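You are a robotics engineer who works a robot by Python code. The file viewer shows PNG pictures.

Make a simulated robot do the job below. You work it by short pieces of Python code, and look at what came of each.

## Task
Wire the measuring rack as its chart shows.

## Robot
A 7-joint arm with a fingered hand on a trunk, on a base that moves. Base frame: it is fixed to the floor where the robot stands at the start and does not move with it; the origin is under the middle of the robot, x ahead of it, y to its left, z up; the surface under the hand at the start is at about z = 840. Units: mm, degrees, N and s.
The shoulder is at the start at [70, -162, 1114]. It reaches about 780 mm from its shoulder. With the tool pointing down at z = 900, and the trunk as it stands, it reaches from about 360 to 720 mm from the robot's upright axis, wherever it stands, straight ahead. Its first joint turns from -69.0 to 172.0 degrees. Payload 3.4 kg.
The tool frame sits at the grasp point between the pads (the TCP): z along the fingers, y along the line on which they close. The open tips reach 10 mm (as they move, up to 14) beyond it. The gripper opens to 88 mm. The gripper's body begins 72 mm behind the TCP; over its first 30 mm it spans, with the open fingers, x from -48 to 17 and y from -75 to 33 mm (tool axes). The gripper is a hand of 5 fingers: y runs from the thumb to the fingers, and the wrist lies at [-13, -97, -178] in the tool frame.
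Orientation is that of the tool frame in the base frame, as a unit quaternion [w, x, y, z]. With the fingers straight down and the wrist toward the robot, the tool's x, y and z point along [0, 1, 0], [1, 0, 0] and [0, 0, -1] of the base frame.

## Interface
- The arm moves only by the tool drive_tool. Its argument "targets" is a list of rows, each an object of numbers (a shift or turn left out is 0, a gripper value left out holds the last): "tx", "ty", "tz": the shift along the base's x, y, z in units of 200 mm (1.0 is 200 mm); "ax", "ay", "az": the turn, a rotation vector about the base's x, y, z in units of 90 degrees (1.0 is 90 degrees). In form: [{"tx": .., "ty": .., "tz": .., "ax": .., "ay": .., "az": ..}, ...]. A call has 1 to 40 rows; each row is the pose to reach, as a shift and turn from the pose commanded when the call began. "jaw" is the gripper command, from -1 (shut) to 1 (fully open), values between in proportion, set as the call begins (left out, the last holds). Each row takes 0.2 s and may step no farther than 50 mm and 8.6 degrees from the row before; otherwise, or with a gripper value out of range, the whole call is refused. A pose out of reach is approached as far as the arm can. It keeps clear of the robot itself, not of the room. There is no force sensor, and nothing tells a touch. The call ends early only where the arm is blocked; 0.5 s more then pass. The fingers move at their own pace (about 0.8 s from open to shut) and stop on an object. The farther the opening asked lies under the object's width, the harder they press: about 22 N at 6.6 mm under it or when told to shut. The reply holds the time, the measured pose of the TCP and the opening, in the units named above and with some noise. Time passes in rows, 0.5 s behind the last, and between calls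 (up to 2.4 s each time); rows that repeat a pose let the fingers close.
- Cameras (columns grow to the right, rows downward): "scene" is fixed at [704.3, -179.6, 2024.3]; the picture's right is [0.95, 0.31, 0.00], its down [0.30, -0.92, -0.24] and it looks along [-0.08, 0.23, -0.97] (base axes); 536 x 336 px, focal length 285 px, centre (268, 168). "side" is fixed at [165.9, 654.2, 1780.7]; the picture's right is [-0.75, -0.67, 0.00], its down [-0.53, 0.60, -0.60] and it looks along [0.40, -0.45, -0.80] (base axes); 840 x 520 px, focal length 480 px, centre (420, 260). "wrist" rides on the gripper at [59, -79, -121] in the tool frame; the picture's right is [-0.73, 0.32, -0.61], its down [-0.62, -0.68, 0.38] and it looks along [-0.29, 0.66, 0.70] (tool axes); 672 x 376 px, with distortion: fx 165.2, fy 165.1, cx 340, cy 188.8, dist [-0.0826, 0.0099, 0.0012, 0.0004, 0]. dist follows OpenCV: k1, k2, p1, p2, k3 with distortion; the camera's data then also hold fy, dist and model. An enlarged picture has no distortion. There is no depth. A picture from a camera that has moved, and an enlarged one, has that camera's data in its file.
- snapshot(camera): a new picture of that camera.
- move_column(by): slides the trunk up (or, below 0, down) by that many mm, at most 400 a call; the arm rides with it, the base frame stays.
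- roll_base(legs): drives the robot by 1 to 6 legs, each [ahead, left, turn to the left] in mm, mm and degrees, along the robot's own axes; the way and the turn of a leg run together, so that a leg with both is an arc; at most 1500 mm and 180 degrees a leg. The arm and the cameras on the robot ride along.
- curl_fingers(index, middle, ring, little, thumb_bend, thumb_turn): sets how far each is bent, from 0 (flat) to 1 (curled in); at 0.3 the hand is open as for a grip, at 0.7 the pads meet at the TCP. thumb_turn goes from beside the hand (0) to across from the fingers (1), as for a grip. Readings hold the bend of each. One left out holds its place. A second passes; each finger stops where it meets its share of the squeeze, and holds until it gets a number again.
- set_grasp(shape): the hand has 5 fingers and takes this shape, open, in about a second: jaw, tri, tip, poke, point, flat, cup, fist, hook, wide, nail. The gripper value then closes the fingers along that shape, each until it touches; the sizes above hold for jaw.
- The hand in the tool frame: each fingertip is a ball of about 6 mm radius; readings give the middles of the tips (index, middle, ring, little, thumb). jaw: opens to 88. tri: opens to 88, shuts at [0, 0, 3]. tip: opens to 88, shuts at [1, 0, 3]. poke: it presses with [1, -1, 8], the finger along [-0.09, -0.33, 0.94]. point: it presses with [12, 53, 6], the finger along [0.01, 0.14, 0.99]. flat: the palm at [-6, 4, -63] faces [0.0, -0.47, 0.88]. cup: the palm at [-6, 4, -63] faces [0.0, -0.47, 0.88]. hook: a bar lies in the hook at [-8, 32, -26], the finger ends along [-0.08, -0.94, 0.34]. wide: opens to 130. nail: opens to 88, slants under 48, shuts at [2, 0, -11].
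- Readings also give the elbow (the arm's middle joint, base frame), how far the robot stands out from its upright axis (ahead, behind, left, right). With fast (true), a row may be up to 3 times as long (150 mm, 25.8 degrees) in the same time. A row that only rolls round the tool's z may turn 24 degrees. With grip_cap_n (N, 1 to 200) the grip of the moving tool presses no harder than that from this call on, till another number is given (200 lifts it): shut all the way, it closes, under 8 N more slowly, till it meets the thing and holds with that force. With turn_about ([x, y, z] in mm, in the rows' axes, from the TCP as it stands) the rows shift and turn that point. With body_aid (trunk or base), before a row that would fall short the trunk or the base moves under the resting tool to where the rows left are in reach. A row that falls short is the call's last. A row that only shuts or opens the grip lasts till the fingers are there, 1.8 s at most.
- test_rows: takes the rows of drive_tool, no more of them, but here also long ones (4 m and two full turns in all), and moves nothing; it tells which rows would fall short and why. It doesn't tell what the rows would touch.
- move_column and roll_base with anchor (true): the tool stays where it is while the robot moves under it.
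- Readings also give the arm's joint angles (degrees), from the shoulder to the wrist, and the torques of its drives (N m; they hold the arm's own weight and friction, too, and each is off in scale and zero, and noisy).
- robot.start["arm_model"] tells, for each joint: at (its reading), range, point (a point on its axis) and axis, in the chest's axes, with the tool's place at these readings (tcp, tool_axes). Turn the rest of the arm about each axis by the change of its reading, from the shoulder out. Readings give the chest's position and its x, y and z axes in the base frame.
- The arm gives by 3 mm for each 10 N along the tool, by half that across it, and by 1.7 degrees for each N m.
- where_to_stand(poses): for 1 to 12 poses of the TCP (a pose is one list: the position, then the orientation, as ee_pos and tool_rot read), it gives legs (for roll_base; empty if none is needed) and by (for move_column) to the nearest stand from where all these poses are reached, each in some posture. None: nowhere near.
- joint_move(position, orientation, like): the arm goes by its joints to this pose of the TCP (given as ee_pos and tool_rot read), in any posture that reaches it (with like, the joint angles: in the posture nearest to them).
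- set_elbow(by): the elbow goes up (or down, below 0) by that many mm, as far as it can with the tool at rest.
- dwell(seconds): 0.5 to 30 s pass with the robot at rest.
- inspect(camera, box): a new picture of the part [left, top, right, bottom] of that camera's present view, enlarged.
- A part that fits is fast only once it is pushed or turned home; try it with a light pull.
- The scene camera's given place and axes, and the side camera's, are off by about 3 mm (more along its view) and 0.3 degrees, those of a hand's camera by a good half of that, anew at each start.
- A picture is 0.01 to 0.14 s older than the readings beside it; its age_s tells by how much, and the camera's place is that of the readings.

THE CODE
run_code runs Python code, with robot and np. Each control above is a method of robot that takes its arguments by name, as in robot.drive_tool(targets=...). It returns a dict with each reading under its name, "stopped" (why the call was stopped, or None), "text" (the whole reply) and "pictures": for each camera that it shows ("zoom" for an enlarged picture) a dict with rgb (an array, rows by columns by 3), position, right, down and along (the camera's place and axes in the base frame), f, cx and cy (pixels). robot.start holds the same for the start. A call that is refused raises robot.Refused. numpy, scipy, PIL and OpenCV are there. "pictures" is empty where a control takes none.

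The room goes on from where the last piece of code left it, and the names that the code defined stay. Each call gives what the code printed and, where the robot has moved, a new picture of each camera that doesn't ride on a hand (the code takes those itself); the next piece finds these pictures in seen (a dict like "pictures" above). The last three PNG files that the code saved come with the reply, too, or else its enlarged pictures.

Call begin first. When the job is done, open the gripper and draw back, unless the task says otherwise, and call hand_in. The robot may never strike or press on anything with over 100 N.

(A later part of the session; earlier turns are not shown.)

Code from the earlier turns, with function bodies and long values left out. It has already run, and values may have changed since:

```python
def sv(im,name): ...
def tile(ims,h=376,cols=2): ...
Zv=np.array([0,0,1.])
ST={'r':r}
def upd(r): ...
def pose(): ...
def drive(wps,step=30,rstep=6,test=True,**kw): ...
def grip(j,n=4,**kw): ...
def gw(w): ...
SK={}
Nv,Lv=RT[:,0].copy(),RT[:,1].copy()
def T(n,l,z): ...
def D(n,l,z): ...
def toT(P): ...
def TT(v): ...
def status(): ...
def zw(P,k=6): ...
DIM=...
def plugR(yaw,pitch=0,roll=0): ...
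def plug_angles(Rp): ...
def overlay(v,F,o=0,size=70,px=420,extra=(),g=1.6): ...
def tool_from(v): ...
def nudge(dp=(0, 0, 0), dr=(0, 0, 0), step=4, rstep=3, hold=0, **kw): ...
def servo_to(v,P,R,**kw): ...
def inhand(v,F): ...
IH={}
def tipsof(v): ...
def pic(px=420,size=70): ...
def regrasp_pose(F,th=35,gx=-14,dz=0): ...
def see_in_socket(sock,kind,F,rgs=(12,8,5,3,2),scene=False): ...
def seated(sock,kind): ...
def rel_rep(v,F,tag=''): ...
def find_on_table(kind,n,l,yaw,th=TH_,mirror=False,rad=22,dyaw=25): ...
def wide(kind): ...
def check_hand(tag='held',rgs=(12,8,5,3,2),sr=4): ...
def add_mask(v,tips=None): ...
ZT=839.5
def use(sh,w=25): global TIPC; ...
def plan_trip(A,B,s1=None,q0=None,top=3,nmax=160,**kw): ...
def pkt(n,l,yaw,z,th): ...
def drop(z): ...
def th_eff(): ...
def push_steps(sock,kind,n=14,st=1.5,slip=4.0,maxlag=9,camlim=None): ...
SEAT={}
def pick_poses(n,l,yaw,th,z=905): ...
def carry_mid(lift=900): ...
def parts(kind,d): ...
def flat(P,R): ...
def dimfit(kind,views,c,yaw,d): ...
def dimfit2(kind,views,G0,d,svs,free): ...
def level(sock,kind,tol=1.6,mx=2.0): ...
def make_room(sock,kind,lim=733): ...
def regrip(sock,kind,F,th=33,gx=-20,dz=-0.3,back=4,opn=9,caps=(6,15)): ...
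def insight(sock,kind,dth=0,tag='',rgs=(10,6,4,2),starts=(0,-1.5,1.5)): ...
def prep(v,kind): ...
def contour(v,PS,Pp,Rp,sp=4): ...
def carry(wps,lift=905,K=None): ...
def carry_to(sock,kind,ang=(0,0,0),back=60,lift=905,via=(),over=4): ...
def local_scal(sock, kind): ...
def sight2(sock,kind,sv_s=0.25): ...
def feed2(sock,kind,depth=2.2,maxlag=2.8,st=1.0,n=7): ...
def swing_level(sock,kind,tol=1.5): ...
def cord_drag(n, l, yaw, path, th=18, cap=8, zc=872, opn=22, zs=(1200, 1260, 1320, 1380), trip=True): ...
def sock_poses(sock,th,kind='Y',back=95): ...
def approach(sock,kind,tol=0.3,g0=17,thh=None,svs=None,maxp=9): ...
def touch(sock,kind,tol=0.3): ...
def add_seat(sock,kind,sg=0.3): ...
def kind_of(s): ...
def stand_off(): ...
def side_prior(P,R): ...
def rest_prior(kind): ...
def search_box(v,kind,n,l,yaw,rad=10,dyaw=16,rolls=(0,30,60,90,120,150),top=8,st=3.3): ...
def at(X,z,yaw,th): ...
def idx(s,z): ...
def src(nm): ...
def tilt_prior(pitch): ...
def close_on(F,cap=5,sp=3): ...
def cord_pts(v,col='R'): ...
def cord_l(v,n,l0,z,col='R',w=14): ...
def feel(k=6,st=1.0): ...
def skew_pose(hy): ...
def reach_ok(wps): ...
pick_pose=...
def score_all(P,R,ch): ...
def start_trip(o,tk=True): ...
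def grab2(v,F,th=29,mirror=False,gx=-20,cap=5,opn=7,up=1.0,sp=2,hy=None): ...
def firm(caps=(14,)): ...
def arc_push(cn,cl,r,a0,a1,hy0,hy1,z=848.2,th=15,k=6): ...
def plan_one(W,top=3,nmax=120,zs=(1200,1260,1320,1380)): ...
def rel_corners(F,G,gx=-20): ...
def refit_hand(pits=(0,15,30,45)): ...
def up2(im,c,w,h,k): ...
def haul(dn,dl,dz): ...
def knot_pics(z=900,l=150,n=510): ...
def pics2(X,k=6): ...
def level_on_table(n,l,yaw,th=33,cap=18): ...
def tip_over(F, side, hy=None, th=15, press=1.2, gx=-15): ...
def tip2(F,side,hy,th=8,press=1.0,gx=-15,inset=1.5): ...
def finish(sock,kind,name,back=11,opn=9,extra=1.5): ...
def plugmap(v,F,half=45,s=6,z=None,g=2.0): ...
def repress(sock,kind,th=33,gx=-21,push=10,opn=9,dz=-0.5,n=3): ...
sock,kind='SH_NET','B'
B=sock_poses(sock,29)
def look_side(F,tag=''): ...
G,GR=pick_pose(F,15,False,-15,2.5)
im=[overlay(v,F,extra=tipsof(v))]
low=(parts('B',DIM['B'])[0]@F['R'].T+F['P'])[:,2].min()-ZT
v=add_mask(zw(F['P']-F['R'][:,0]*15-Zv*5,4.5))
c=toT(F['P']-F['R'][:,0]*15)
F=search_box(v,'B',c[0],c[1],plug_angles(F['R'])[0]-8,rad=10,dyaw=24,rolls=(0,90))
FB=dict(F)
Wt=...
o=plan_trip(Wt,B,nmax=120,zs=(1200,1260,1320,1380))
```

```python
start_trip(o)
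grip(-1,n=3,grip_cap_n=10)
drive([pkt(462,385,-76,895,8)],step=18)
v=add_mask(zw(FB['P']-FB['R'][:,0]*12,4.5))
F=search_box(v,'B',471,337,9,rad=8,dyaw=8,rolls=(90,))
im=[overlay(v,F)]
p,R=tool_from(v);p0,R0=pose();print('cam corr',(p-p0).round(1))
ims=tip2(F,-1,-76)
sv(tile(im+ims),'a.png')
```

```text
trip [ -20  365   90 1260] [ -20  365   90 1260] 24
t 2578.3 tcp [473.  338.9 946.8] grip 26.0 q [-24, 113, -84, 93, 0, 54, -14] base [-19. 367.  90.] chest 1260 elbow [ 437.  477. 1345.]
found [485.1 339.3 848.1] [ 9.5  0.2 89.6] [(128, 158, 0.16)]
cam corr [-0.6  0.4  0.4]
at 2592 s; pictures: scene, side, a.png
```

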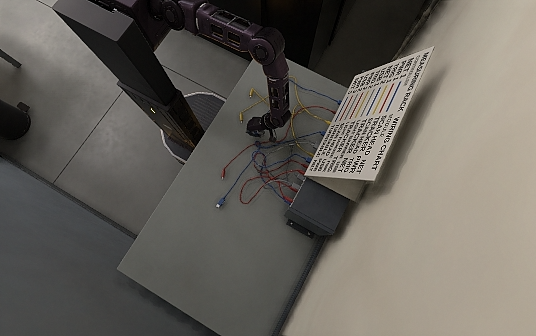

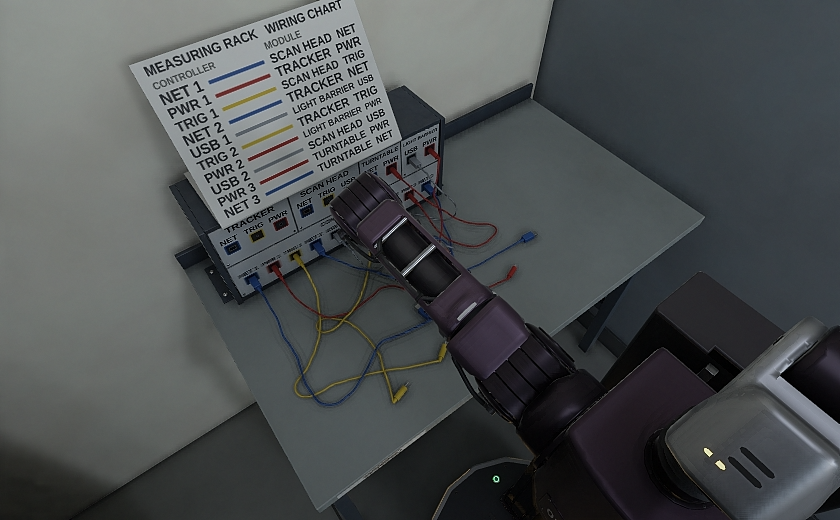

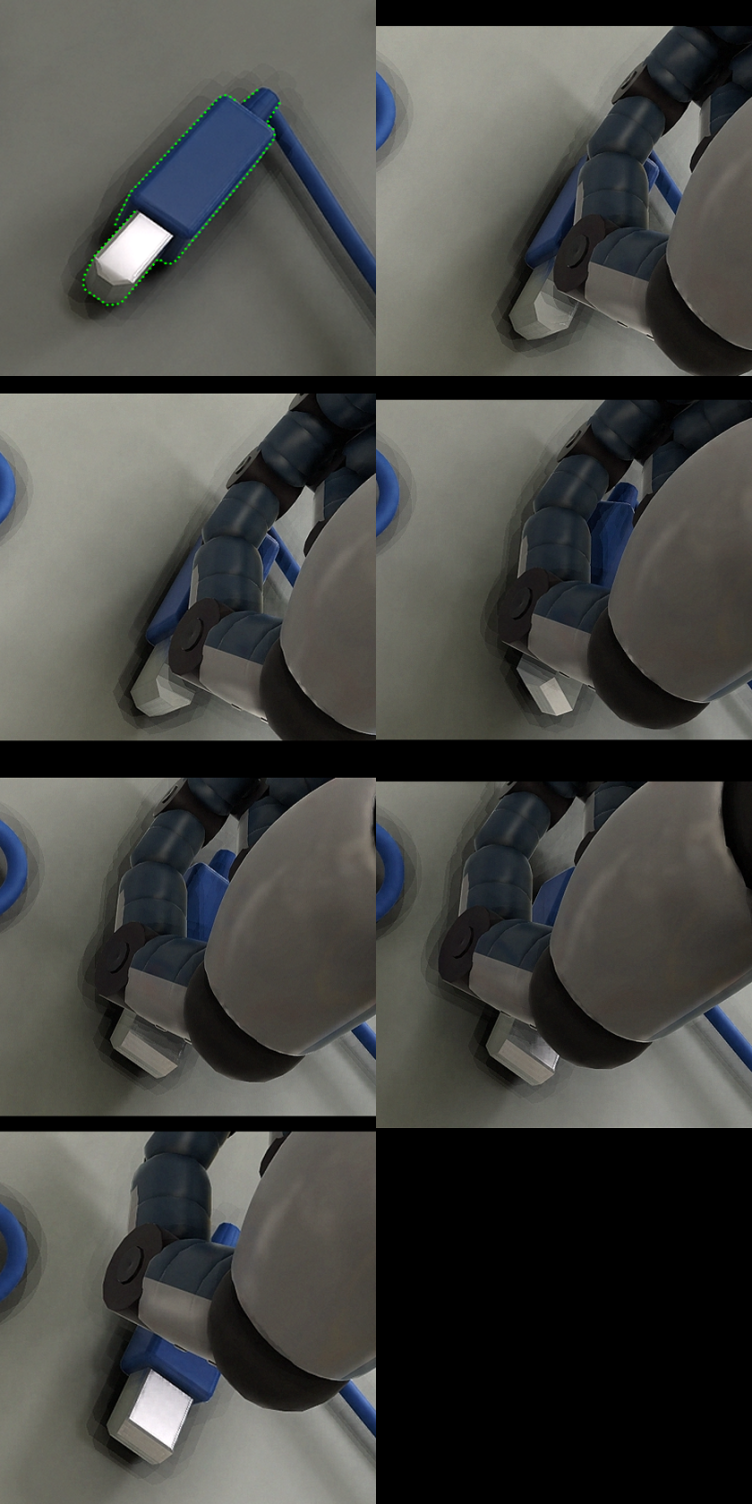

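```python
grip(gw(wide('B')+7),n=2,grip_cap_n=200)
drive([pkt(455,322,-40,915,18),pkt(445,315,10,915,29)],step=18,rstep=6)
v,F=find_on_table('B',472,322,10,th=29)
sv(tile([overlay(v,F),plugmap(v,F)]),'a.png')
```

```text
found 0.86 [486.77 330.72 844.51] [ 9.2 -1.3  0.8] [(175, 200, 0.08)]
at 2598 s; pictures: scene, side, a.png
```

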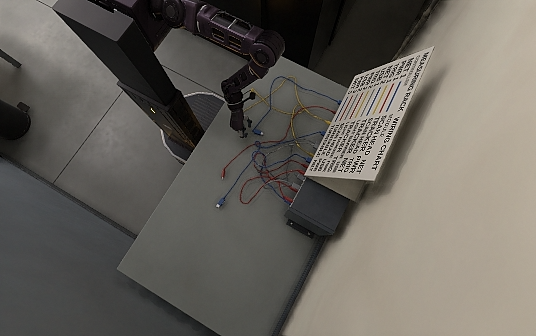

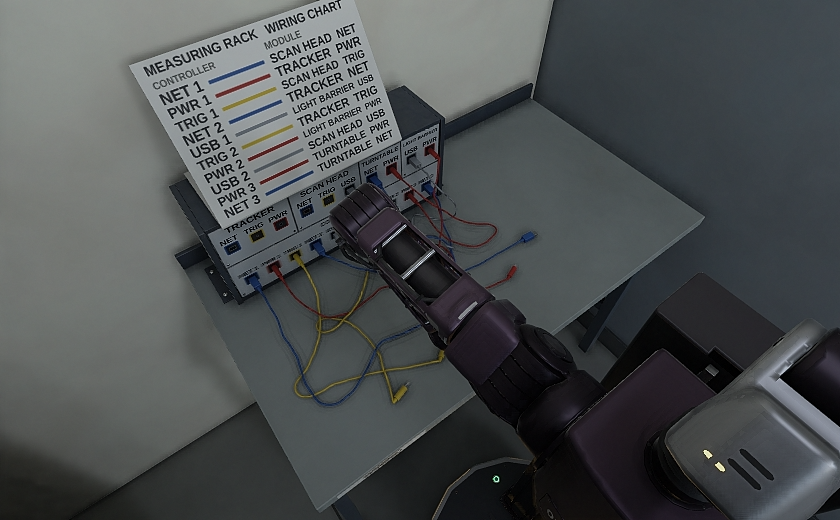

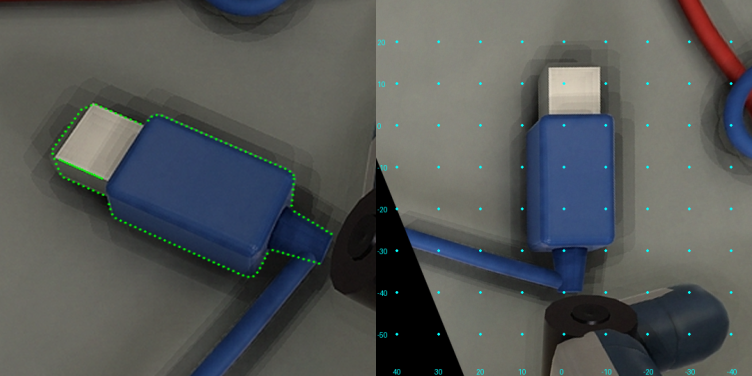

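```python
r_=grab2(v,F,th=31,gx=-20,up=0.4)
im=[firm((16,))]
im.append(carry_to(sock,kind,via=[pkt(500,360,3,930,31),pkt(590,430,0,1000,31)],back=60,lift=885))
print('th_eff',th_eff())
sv(tile(im),'a.png')
```

```text
over axis from tips [20.   0.  -3.4] plug [486.6 331.8 846.1] [ 8.7 -0.5  0.7] dyaw -0.3 w 23.4 [(114, 192, 0.08)]
at axis from tips [20.6  0.7 -0.8] plug [485.9 333.5 846.2] [8.1 0.8 0.8] dyaw -0.3 w 23.6 [(115, 191, 0.08)]
shut axis from tips [21.   0.3 -0.7] plug [486.4 333.9 845.6] [9.4 0.  2. ] dyaw 0.9 w 11.9 [(113, 191, 0.1)]
held axis from tips [20.9  0.3 -0.6] plug [486.  332.5 855.6] [9.5 0.2 2.4] dyaw 1.1 w 11.9 [(117, 192, 0.14)]
cap16 axis from tips [21.3 -2.1  0.2] plug [486.  333.5 857.8] [18.5  4.3 14.5] dyaw 10.0 w 8.9 [(23, 190, 1.07)]
Traceback (most recent call last):
  File "code355", line 2, in <module>
    im=[firm((16,))]
        ~~~~^^^^^^^
  File "code238", line 17, in firm
    if F['info'][0][0]<25: sv(overlay(v,F),'a.png');raise RuntimeError('lost')
                                                    ^^^^^^^^^^^^^^^^^^^^^^^^^^
RuntimeError: lost
at 2606 s; pictures: scene, side, a.png
```

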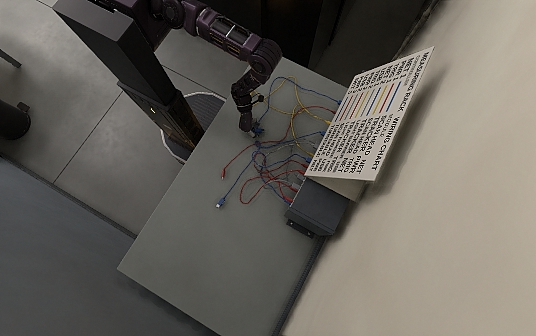

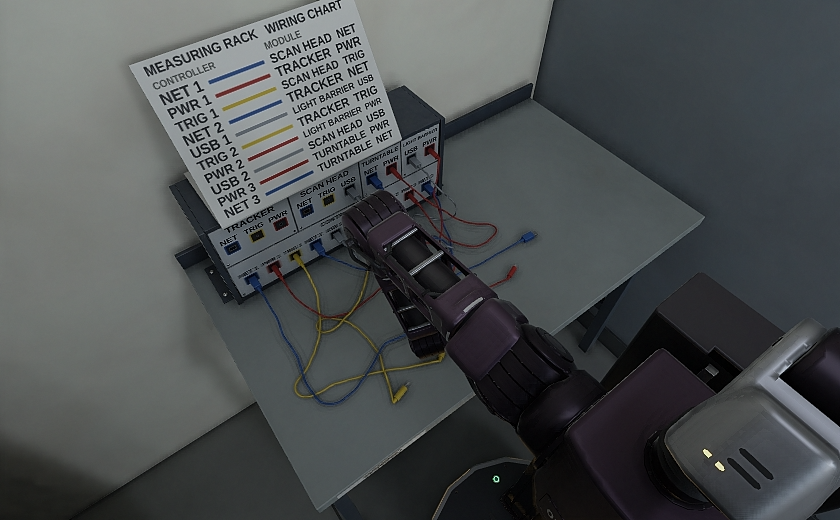

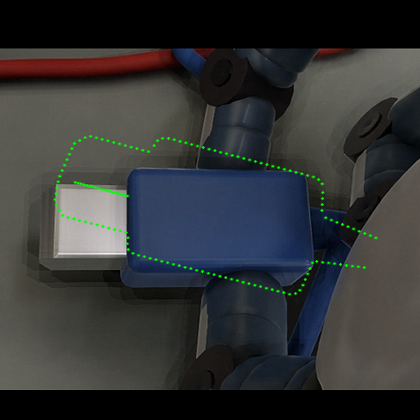

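```python
print(np.array(ST['r']['fingertips']).round(1))
grip(-1,n=3,grip_cap_n=5)
nudge([0,0,-8.5],step=2)
grip(gw(wide('B')+12),n=4,grip_cap_n=200);nudge([0,0,40],step=10)
p,R=pose();drive([(p+D(-25,-12,0),R)],step=12)
v=add_mask(zw(T(472,330,ZT+7),4.5))
F=search_box(v,'B',472,330,22,rad=12,dyaw=24,rolls=(0,90))
sv(tile([overlay(v,F),plugmap(v,F)]),'a.png')
```

```text
[[ 10.9   8.2 -10.2]
 [ -7.4  -2.  -49.8]
 [-20.5  -3.5 -55.1]
 [-30.7  -4.3 -58.9]
 [ -0.4 -14.2 -10.8]]
found [489.  330.1 845.3] [-4.5 -1.5  0.6] [(161, 190, 0.09)]
at 2613 s; pictures: scene, side, a.png
```

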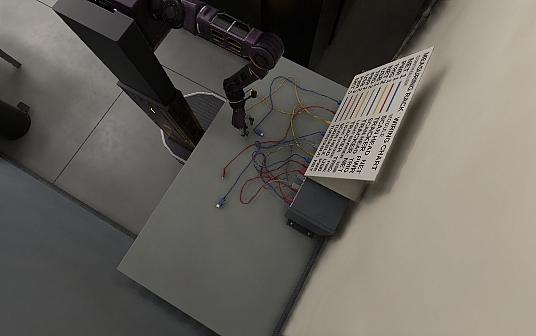

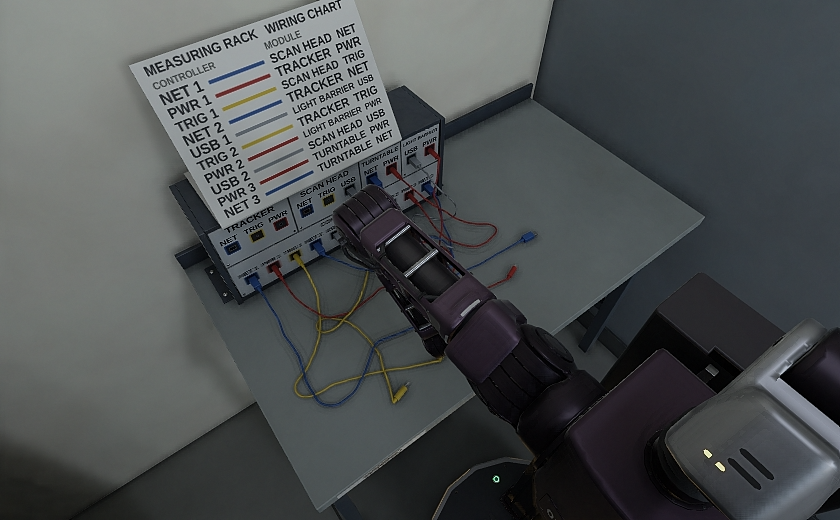

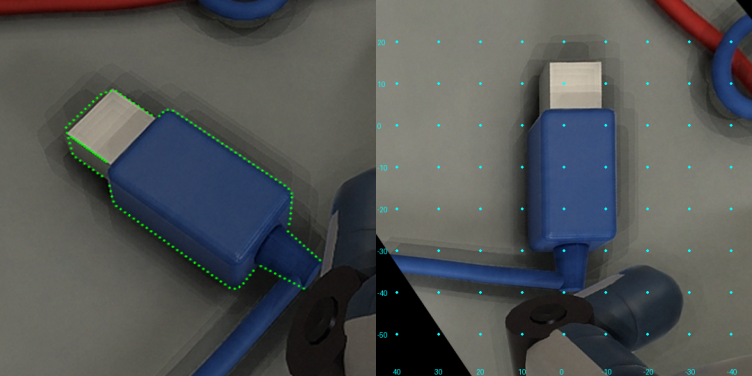

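```python
use('nail',27)
r_=grab2(v,F,th=30,gx=-19.5,up=0.6)
def ftp(): ft=np.array(ST['r']['fingertips']);print('tips',ft[0].round(1),ft[4].round(1))
ftp()
for c in (10,14):
    im=[firm((c,))];ftp()
sv(tile(im),'a.png')
```

```text
over axis from tips [19.3  0.4 -4. ] plug [487.  330.3 845.2] [-4.5 -1.   0.6] dyaw -0.3 w 24.0 [(118, 194, 0.08)]
at axis from tips [20.9  0.3 -0.8] plug [489.4 331.2 848. ] [-3.8  2.5  0.7] dyaw 1.0 w 24.0 [(121, 193, 0.12)]
shut axis from tips [21.   0.  -0.9] plug [489.8 331.3 846.9] [-3.8  0.2  2. ] dyaw 1.0 w 12.4 [(115, 192, 0.11)]
held axis from tips [21.1  0.2 -0.5] plug [490.  331.4 856.4] [-3.7  0.1  2.2] dyaw 1.1 w 12.4 [(118, 192, 0.14)]
tips [  3.1  11.1 -10.1] [  1.8 -15.9 -12.4]
cap10 axis from tips [21.5  0.5 -0.8] plug [490.2 332.6 856.2] [-1.   0.4  1.6] dyaw 3.8 w 10.7 [(124, 192, 0.12)]
tips [ 3.1 10.7 -9.3] [  1.4 -15.3 -11.4]
cap14 axis from tips [22.1  0.5 -0.4] plug [490.8 332.8 857.3] [-0.3  2.2  0.8] dyaw 4.5 w 10.2 [(124, 192, 0.16)]
tips [ 5.4  9.3 -9.9] [  1.4 -15.3 -11.4]
at 2623 s; pictures: scene, side, a.png
```

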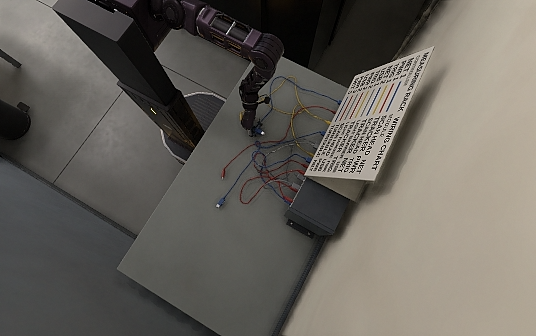

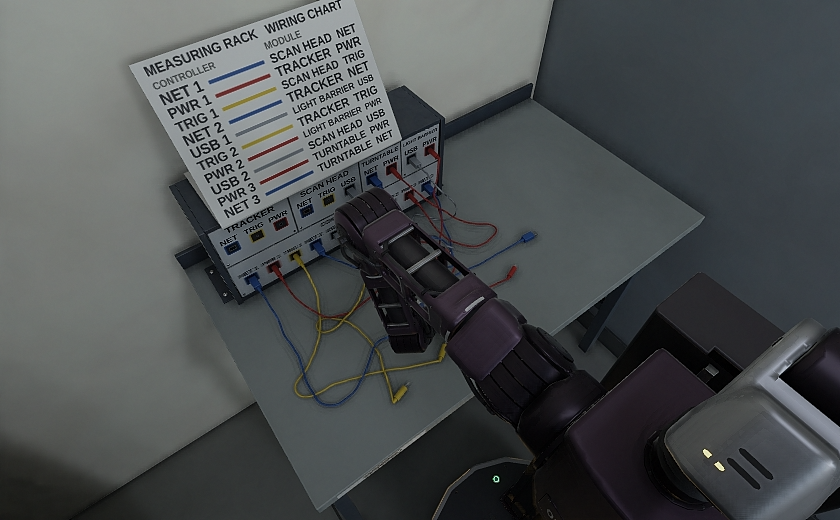

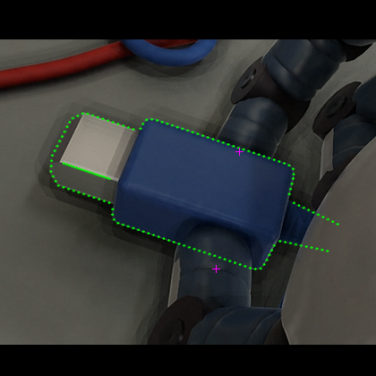

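```python
upd(robot.dwell(seconds=2));ftp();v,F=check_hand()
ft=np.array(ST['r']['fingertips'])
if ft[0][0]-ft[4][0]<5:
    im=[carry_to(sock,kind,via=[pkt(520,360,0,930,31),pkt(590,430,0,1000,31)],back=60,lift=885)];ftp()
    print('th_eff',th_eff())
    sv(tile(im),'a.png')
```

```text
tips [ 5.4  9.3 -9.9] [  2.8 -13.6 -12.4]
held axis from tips [22.3  0.5  0.2] plug [491.  332.1 858. ] [-2.3  2.5  1.3] dyaw 2.5 w 10.6 [(121, 191, 0.14)]
carried axis from tips [22.9  0.5  0.2] plug [ 677.7  439.4 1018.1] [-1.9  0.6  0.6] dyaw 0.4 w 10.6 [(126, 193, 0.15)]
tips [ 5.4  9.3 -9.9] [  4.4 -13.9 -12.1]
th_eff 27.014624609499823
at 2631 s; pictures: scene, side, a.png
```

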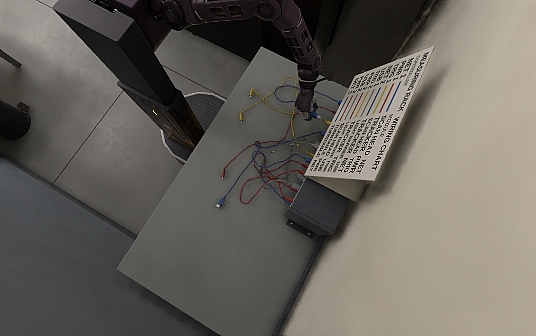

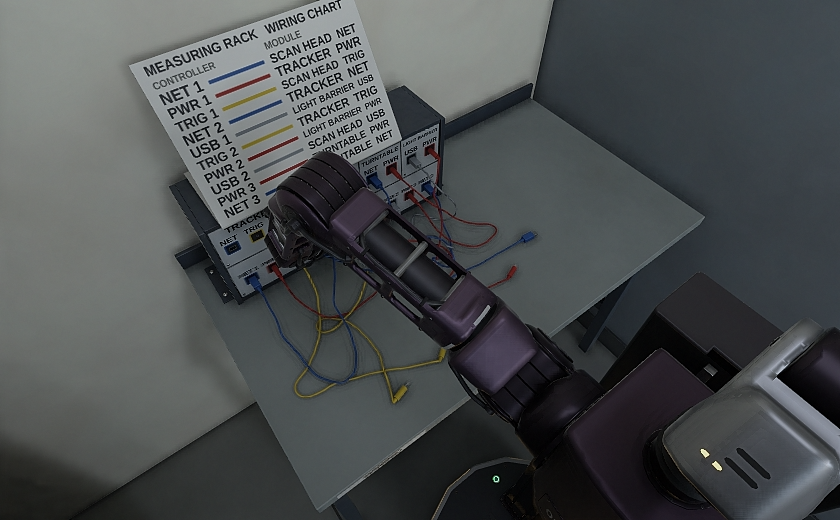

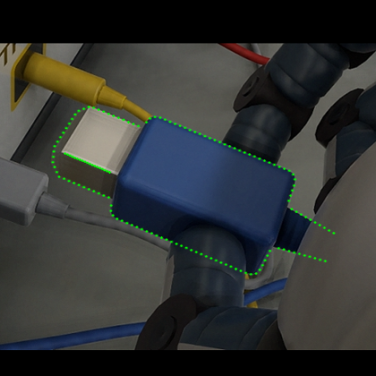

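```python
tip=approach(sock,kind,thh=29,tol=0.25,maxp=2.0)
touch(sock,kind)
ims=feed2(sock,kind,depth=3.5,maxlag=3)
sv(tile(ims[-2:]+pic()),'a.png')
```

```text
tip [-17.38   0.82   1.29] ang [0.6 3.  0.2] | hand [22.6  0.8  3.8] w 10.6 | reg (38, 0.12) fit [(120, 190, 0.23), (68, 151, 0.1)] ds [-0.5 -0.2 -0.2]
tip [-16.37   0.12  -0.34] ang [0.1 1.9 0.2] | hand [22.6  0.8  3.7] w 10.6 | reg (31, 0.18) fit [(116, 190, 0.28), (64, 154, 0.08)] ds [-0.5 -0.2 -0.2]
 tip [-3.8  -0.85 -0.11] ang [-0.2  1.6  0.7] | hand [22.7  0.7  3.6] [0.8 8.6 2.6] w 10.6 | reg (21, 0.14) fit [(114, 191, 0.29)]
 tip [-2.86  0.41  0.46] ang [-0.2  1.6  0.7] | hand [22.7  0.8  3.7] [0.8 8.6 2.6] w 10.6 | reg (19, 0.14) fit [(127, 190, 0.25)]
 tip [-2.36 -0.26 -0.61] ang [-0.1  1.6  0.9] | hand [22.6  0.8  3.7] [0.9 8.7 2.8] w 10.6 | reg (20, 0.14) fit [(119, 190, 0.27)]
 tip [-3.53  0.37  0.49] ang [-0.1  1.7  0.8] | hand [22.6  0.8  3.7] [0.9 8.7 2.7] w 10.6 | reg (20, 0.14) fit [(115, 190, 0.29)]
cam n 709.7 th_eff 26.3
 tip [-0.22  2.73 -0.01] ang [4.  0.4 0.8] | hand [23.1  2.3  3.7] [5.1 7.5 2.2] w 10.6 | reg (18, 0.16) fit [(107, 191, 0.33)]
 tip [-0.57 -0.08  0.03] ang [1.6 2.  1.3] | hand [23.   1.6  3.9] [2.6 9.  3. ] w 9.5 | reg (18, 0.09) fit [(109, 190, 0.29)]
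cmd 0.4 tip [ 1.  -0.   0.5] ang [2.4 2.8 1.8] | hand [23.   1.7  4.1] [3.4 9.9 3.4] w 9.5 | reg 18 fit (100, 191, 0.24) cam 714
cmd 1.4 tip [0.9 0.1 0.5] ang [2.4 2.9 1.8] | hand [23.   1.8  4.1] [3.4 9.9 3.4] w 9.5 | reg 18 fit (105, 191, 0.23) cam 714
cmd 2.4 tip [ 2.2  0.2 -0.2] ang [3.6 1.6 1.4] | hand [22.8  2.   3.3] [4.7 8.8 2.9] w 9.4 | reg 14 fit (100, 191, 0.22) cam 715
cmd 3.4 tip [2.7 0.2 0. ] ang [3.3 1.3 1.8] | hand [22.8  2.   3.3] [4.3 8.4 3.3] w 9.5 | reg 10 fit (95, 191, 0.15) cam 716
cmd 4.4 tip [3.2 0.1 0. ] ang [3.2 1.2 2.3] | hand [22.6  1.9  3.3] [4.2 8.3 3.8] w 9.6 | reg 14 fit (91, 191, 0.13) cam 717
cmd 5.4 tip [3.9 0.1 0.1] ang [2.9 2.  2.5] | hand [22.5  1.8  3.6] [3.9 9.  4. ] w 9.8 | reg 8 fit (87, 191, 0.19) cam 717
at 2642 s; pictures: scene, side, a.png
```

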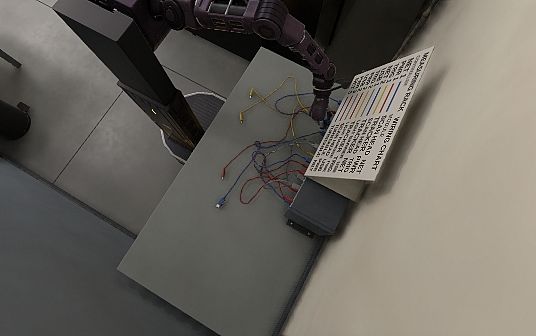

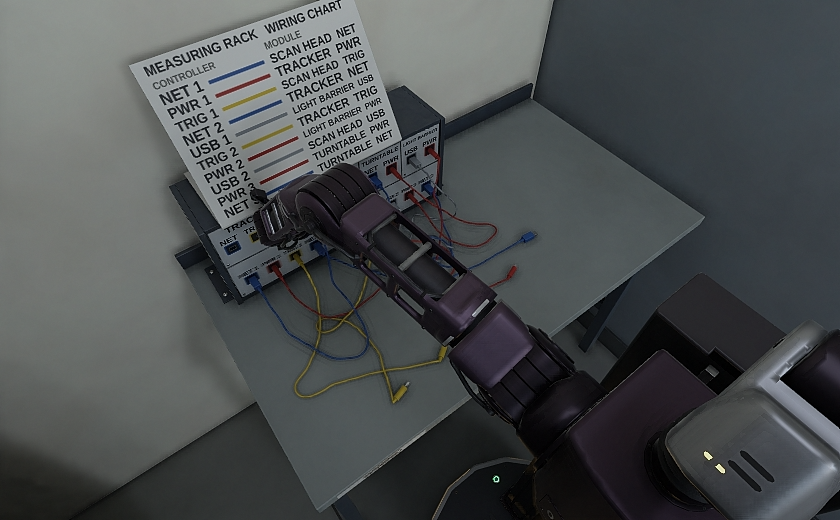

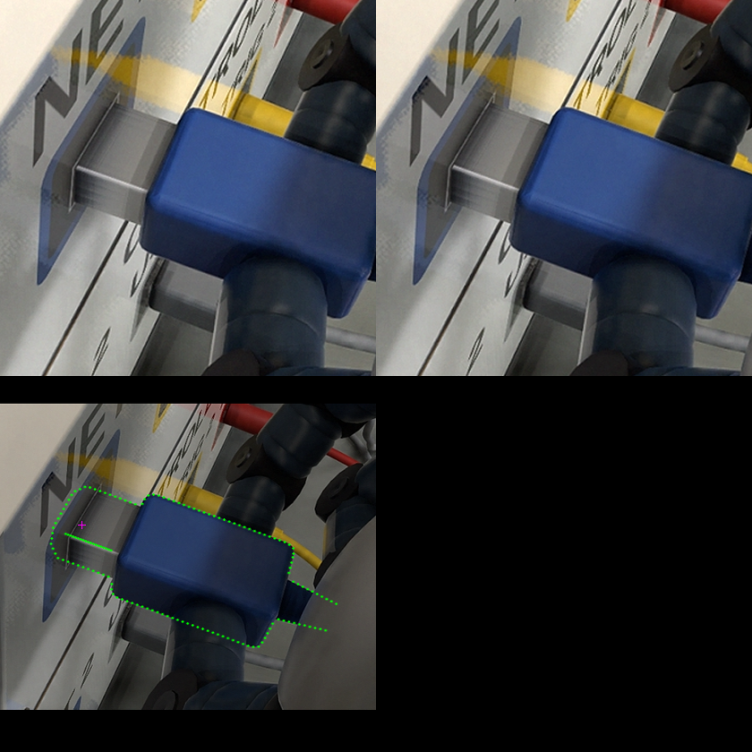

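```python
level(sock,kind,tol=1.2,mx=1.5)
grip(-1,n=6,grip_cap_n=20); insight(sock,kind);ftp()
ims=push_steps(sock,kind,st=2,maxlag=10,camlim=741)
sv(tile(ims[-2:]+pic()),'a.png')
```

```text
level tip [3.9 0.2 0. ] ang [2.1 1.4 2.8] | hand [22.8  1.5  3.6] [3.  8.5 4.4] w 9.9 | reg 10 fit (84, 190, 0.17) cam 717
level tip [ 4.   0.2 -0. ] ang [ 1.1 -0.2  3.1] | hand [23.1  1.2  3.2] [2.1 6.8 4.7] w 9.9 | reg 11 fit (85, 191, 0.19) cam 717
 tip [ 4.2 -0.1  0.2] ang [-2.7 -0.8  5. ] | hand [22.8  0.2  3.1] [-1.8  6.2  7.2] w 9.3 | reg 9 fit (78, 191, 0.21) cam 717
tips [ 2.5  9.5 -9.5] [  6.9 -14.5 -10.8]
+2.0 tip [ 4.3 -0.1  0.7] ang [-0.3 -0.5  4.3] | hand [21.8  0.8  2.4] [0.6 6.3 6.3] w 9.0 | reg 4 fit (76, 191, 0.17) cam 718
+4.0 tip [ 6.1 -1.  -0.2] ang [-0.2  0.   4.3] | hand [21.8  0.8  2.5] [0.9 6.9 6.2] w 9.0 | reg 0 fit (67, 192, 0.17) cam 720
+6.0 tip [ 6.9  0.7 -0.8] ang [ 0.6 -0.5  3.6] | hand [21.6  1.   2.3] [1.5 6.4 5.4] w 9.0 | reg 0 fit (69, 191, 0.15) cam 721
+8.0 tip [ 6.7  0.2 -0.7] ang [ 0.8 -0.   4.1] | hand [20.4  1.1  1.8] [1.9 6.9 5.9] w 8.9 | reg 0 fit (51, 191, 0.18) cam 722
+10.0 tip [7.6 0.1 0.5] ang [1.1 0.4 3.2] | hand [19.9  0.9  1.6] [2.2 7.4 5. ] w 9.0 | reg 0 fit (30, 191, 0.15) cam 724
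+12.0 tip [11.2  0.3  0.5] ang [2.3 1.1 2.8] | hand [19.5  1.2  1.6] [3.3 8.2 4.5] w 9.0 | reg 0 fit (11, 190, 0.1) cam 728
at 2649 s; pictures: scene, side, a.png
```

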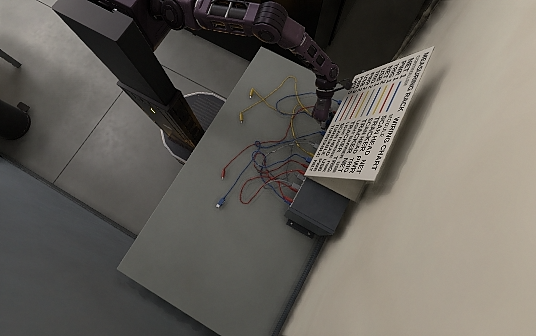

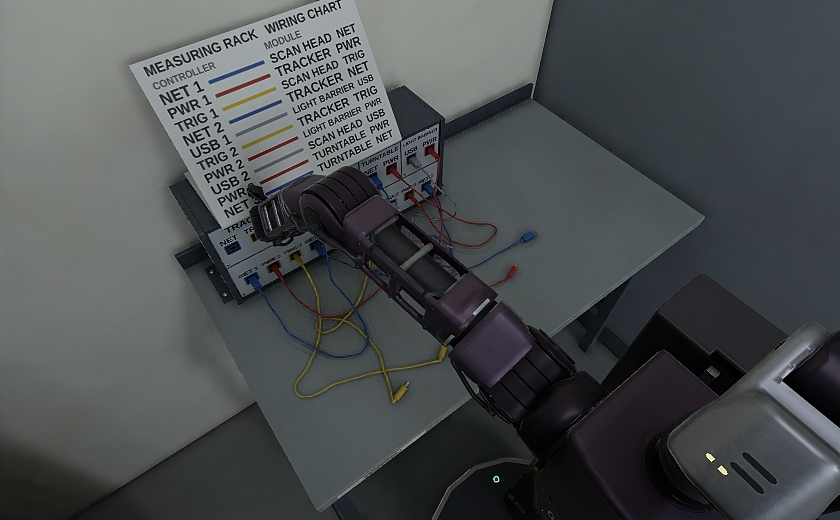

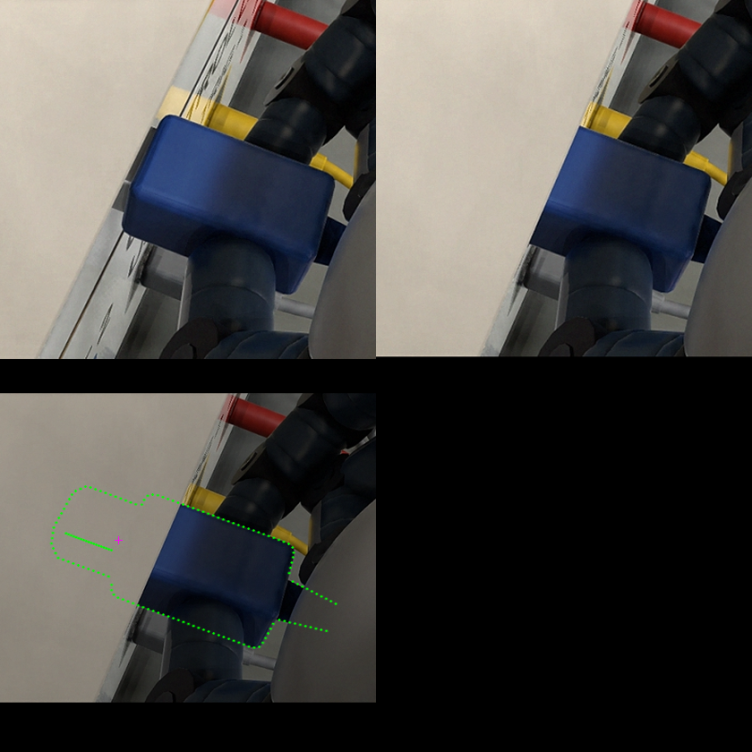

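```python
try:
    im=finish(sock,kind,'B1u',back=11.5,extra=2.5)
    sv(tile(im),'a.png')
except RuntimeError as e: print(e)
```

```text
pull tip [11.9 -0.4  0.4] ang [-0.7  1.9  3. ] | hand [23.   0.8  3.2] [-0.1  8.6  5.1] w 8.5 | reg 0 fit (30, 193, 0.19) cam 724
press tip [12.   0.2  0.5] ang [1.6 2.6 2.2] | hand [20.4  1.7  2.8] [2.7 9.7 3.9] w 8.6 | reg 0 fit (14, 191, 0.11) cam 728
SH_NET: gap 0.75 ang [ 0.3  0.5 -0.7] reg (28, 0.12) fit [(106, 197, 0.09)]
at 2659 s; pictures: scene, side, a.png
```

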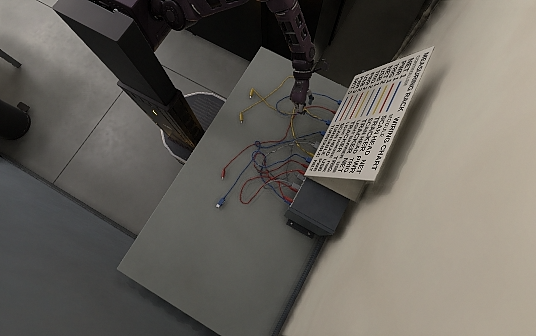

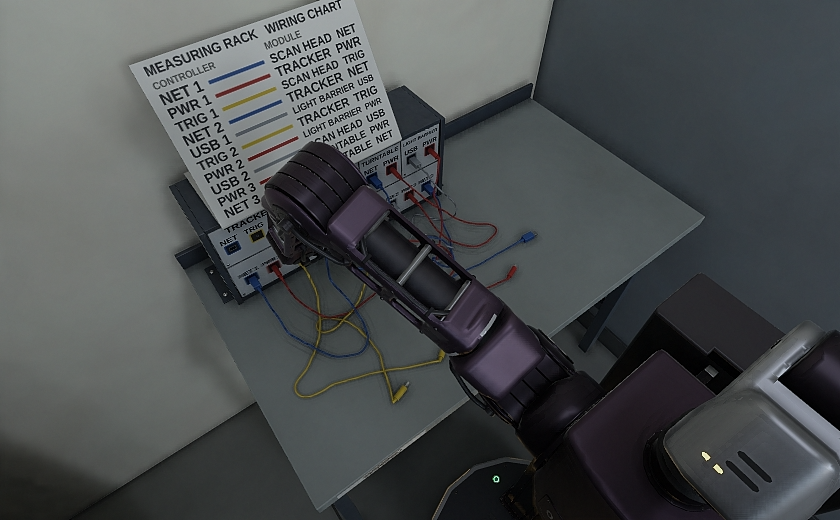

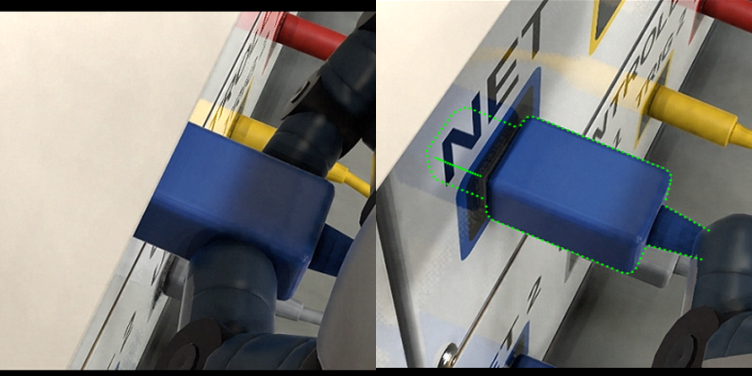

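```python
src('feel')
n_,l,z=SK[sock]
W=[pkt(640,l,0,z+35,40),pkt(680,l,0,z+25,55),pkt(711,l,0,z,55),pkt(722,l,0,z,55)]
print(reach_ok(W));status()
```

```text
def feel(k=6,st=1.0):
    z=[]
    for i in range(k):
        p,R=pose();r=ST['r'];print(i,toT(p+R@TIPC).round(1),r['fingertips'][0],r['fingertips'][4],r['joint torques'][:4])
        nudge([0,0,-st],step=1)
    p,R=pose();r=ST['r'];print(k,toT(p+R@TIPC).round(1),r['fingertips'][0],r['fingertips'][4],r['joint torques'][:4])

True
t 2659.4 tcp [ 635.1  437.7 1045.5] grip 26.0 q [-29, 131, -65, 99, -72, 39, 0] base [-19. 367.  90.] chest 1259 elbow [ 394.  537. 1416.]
at 2659 s; pictures: scene, side
```

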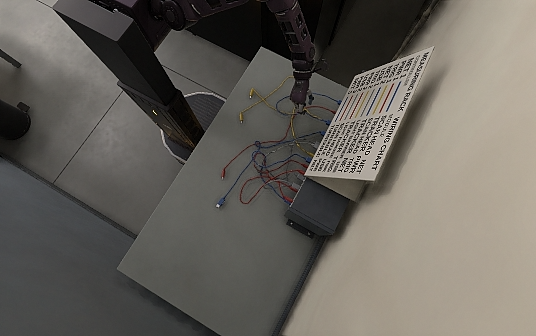

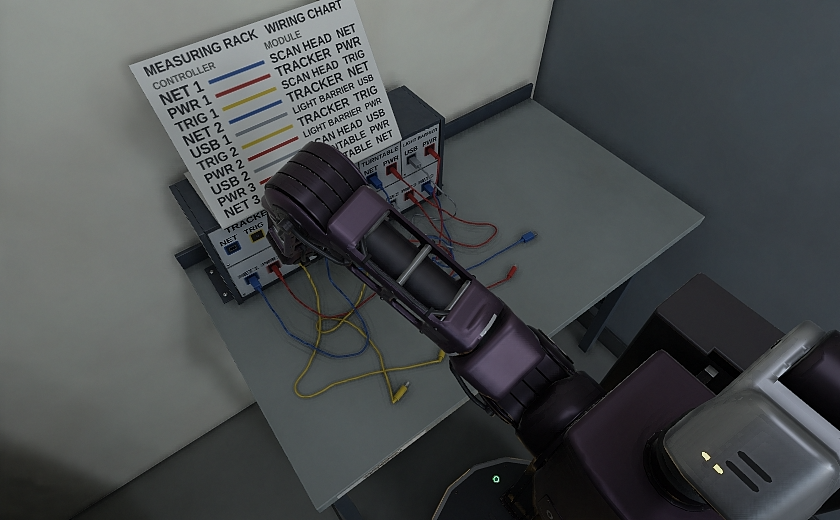

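```python
def tq(k=3):
    a=[]
    for i in range(k): upd(robot.dwell(seconds=0.5));a.append(ST['r']['joint torques'])
    return np.mean(a,0)
def rear_push(sock,kind,th=55,push=14,n=5,cap=18):
    n_,l,z=SK[sock];d=DIM[kind];gx=-d['L']-7.0;grip(gw(18),n=2,grip_cap_n=200)
    drive([pkt(748-100,l,0,z+35,(th+33)/2),pkt(748+gx-18,l,0,z+24,th)],step=18,rstep=5)
    v,F=seated(sock,kind);F0=F;Fs=dict(F,P=TT(SK[sock]-[0.5,0,0]),R=plugR(0))
    G,GR=regrasp_pose(Fs,th=th,gx=gx,dz=0);servo_to(v,G+Zv*12-Nv*3,GR,step=5,rstep=2)
    for k in range(2):
        v,F=see_in_socket(sock,kind,F0);servo_to(v,G,GR,step=2,rstep=2)
    v,F=see_in_socket(sock,kind,F0);dd=rel_rep(v,F,'open');im=[overlay(v,F,extra=tipsof(v),g=2.2)]
    if abs(dd[1])>2.5 or abs(dd[2])>3: sv(im[0],'a.png');raise RuntimeError('off')
    for c in (6,cap): grip(-1,n=6,grip_cap_n=c)
    v,F=see_in_socket(sock,kind,F0);ftp();t0=tq();p0=toT(pose()[0]);im.append(overlay(v,F,extra=tipsof(v),g=2.2));done=0
    for k in range(n):
        nudge(D(push/n,0,0),step=1.2,hold=1);done+=push/n;v,F=see_in_socket(sock,kind,F0);dd=rel_rep(v,F,f'+{done:.1f}');ftp();print('   dq',(tq(2)-t0).round(1),'dtcp',(toT(pose()[0])-p0).round(1))
        ft=np.array(ST['r']['fingertips'])
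        if abs(ft[0][0]-ft[4][0])>9 or ST['r']['grip_width']>9: break
    im.append(overlay(v,F,extra=tipsof(v),g=2.2))
    nudge(D(-done*0.85,0,0),step=1.5)
    grip(gw(18),n=4,grip_cap_n=200);nudge(D(-6,0,22),step=6)
    v,F=seated(sock,kind);im.append(overlay(v,F,g=2.2));SEAT[sock]=F
    nudge(D(-50,0,20),step=20);return im
im=rear_push(sock,kind)
sv(tile(im),'a.png')
```

```text
SH_NET: gap 0.57 ang [ 0.7  1.  -1. ] reg (63, 0.11) fit [(73, 175, 0.09)]
SH_NET: gap 0.78 ang [ 0.8  1.3 -1.1] reg (52, 0.14) fit [(73, 176, 0.09)]
SH_NET: gap 0.79 ang [ 0.8  1.2 -1. ] reg (42, 0.11) fit [(90, 175, 0.13)]
SH_NET: gap 0.75 ang [ 1.   1.4 -1.1] reg (40, 0.11) fit [(89, 177, 0.12)]
open axis from tips [36.7 -0.6 -0.5] plug [ 747.2  441.5 1014.1] [ 1.   1.4 -1.1] dyaw 1.0 w 17.7 [(89, 177, 0.12)]
SH_NET: gap 0.77 ang [-1.   1.7 -0.8] reg (42, 0.11) fit [(60, 174, 0.08)]
tips [  3.2   9.6 -10.7] [  1.1 -13.2 -11.1]
SH_NET: gap 0.56 ang [-0.1  1.4 -0.9] reg (39, 0.11) fit [(61, 174, 0.07)]
+2.8 axis from tips [36.6  0.  -1.2] plug [ 747.4  441.7 1014.1] [-0.1  1.4 -0.9] dyaw -0.2 w 9.4 [(61, 174, 0.07)]
tips [ 1.5 10.  -9.5] [  1.1 -13.2 -11.1]
   dq [-0.3  1.3 -0.3 -2.3 -0.7  0.2  0. ] dtcp [-0.  -0.3  0.2]
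SH_NET: gap 0.39 ang [ 1.1 -0.5 -1.2] reg (54, 0.19) fit [(53, 176, 0.11)]
at 2677 s; pictures: scene, side, a.png
```

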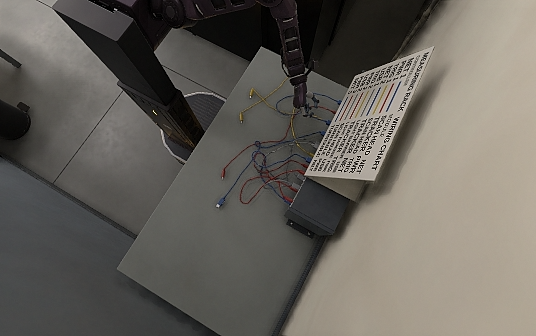

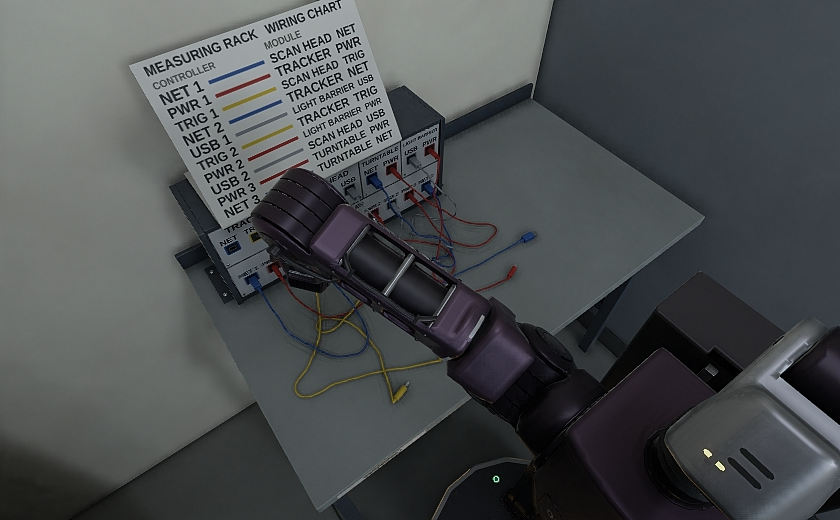

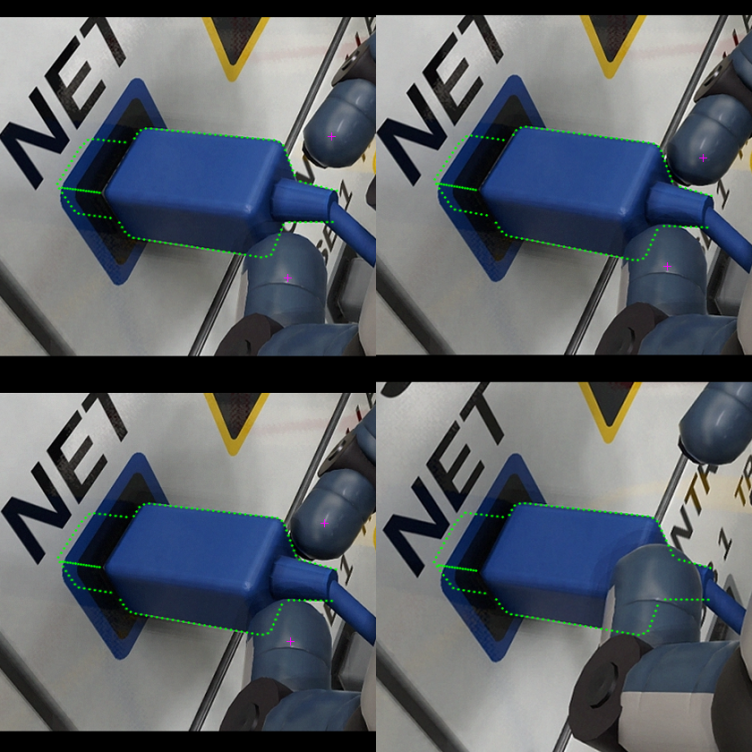

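```python
def rear_push(sock,kind,th=55,push=8,n=3,cap=14,back=None):
    n_,l,z=SK[sock];d=DIM[kind];gx=-d['L']-7.5;grip(gw(18),n=2,grip_cap_n=200)
    drive([pkt(748-100,l,0,z+35,(th+33)/2),pkt(748+gx-22,l,0,z+16,th)],step=18,rstep=5)
    v,F=seated(sock,kind);F0=F;Fs=dict(F,P=TT(SK[sock]-[0.5,0,0]),R=plugR(0))
    G,GR=regrasp_pose(Fs,th=th,gx=gx,dz=0);servo_to(v,G+Zv*8-Nv*4,GR,step=5,rstep=2)
    for k in range(2):
        v,F=see_in_socket(sock,kind,F0);servo_to(v,G,GR,step=2,rstep=2)
    v,F=see_in_socket(sock,kind,F0);dd=rel_rep(v,F,'open');im=[]
    if abs(dd[1])>2.5 or abs(dd[2])>3: sv(overlay(v,F,extra=tipsof(v),g=2.2),'a.png');raise RuntimeError('off')
    for c in (6,cap): grip(-1,n=6,grip_cap_n=c)
    v,F=see_in_socket(sock,kind,F0);ftp();t0=tq(2);p0=toT(pose()[0]);im.append(overlay(v,F,extra=tipsof(v),g=2.2));done=0;w0=ST['r']['grip_width']
    for k in range(n):
        nudge(D(push/n,0,0),step=1.2,hold=1);done+=push/n;v,F=see_in_socket(sock,kind,F0);ftp();print('   w',ST['r']['grip_width'],'dq',(tq(1)-t0).round(1),'dtcp',(toT(pose()[0])-p0).round(1))
        ft=np.array(ST['r']['fingertips'])
        if abs(ft[0][0]-ft[4][0])>9 or ST['r']['grip_width']>w0+2.5: break
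    im.append(overlay(v,F,extra=tipsof(v),g=2.2))
    nudge(D(-done*0.5,0,0),step=1.5)
    grip(gw(24),n=4,grip_cap_n=200);nudge(D(-8,0,8),step=4);nudge(D(-14,0,8),step=6)
    v,F=seated(sock,kind);im.append(overlay(v,F,g=2.2));SEAT[sock]=F
    nudge(D(-40,0,25),step=20);return im
im=rear_push(sock,kind)
sv(tile(im),'a.png')
```

```text
SH_NET: gap 0.35 ang [ 1.3 -0.2 -2.1] reg (64, 0.16) fit [(96, 173, 0.16)]
SH_NET: gap 0.26 ang [ 1.4 -0.  -2.2] reg (54, 0.12) fit [(75, 174, 0.08)]
SH_NET: gap 0.34 ang [ 1.5  0.  -2.6] reg (46, 0.12) fit [(86, 172, 0.14)]
SH_NET: gap 0.32 ang [ 1.5 -0.1 -2.2] reg (39, 0.11) fit [(86, 173, 0.12)]
open axis from tips [37.6 -1.3 -0.4] plug [ 747.7  441.5 1014.2] [ 1.5 -0.1 -2.2] dyaw 1.3 w 18.3 [(86, 173, 0.12)]
SH_NET: gap 0.12 ang [-0.5 -0.1 -1.5] reg (48, 0.11) fit [(64, 171, 0.11)]
tips [ 4.3 10.7 -8.8] [  3.5 -14.3 -11.2]
SH_NET: gap 0.41 ang [-0.1 -0.6 -1.5] reg (48, 0.12) fit [(63, 169, 0.12)]
tips [ 4.3 10.7 -8.8] [  2.1 -13.8 -11.1]
   w 8.2 dq [-0.5  0.  -0.2 -0.5 -0.2 -0.2  0.1] dtcp [ 1.6  0.8 -0.2]
SH_NET: gap -0.45 ang [-0.2  0.  -2.1] reg (45, 0.16) fit [(59, 173, 0.14)]
tips [ 2.5  9.9 -8.6] [  1.9 -15.2 -12.4]
   w 9.1 dq [-0.   0.9 -0.8 -2.5 -0.8  0.1  0.1] dtcp [1.9 0.5 0. ]
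SH_NET: gap 0.24 ang [ 0.4  0.3 -2. ] reg (45, 0.17) fit [(60, 174, 0.09)]
tips [ 2.   9.8 -9.7] [  1.9 -15.2 -12.4]
   w 9.5 dq [-0.6  2.3 -1.4 -4.1 -1.2  0.3  0.1] dtcp [1.2 1.7 0.6]
SH_NET: gap -0.17 ang [0.6 0.5 1.5] reg (66, 0.19) fit [(94, 170, 0.12)]
at 2696 s; pictures: scene, side, a.png
```

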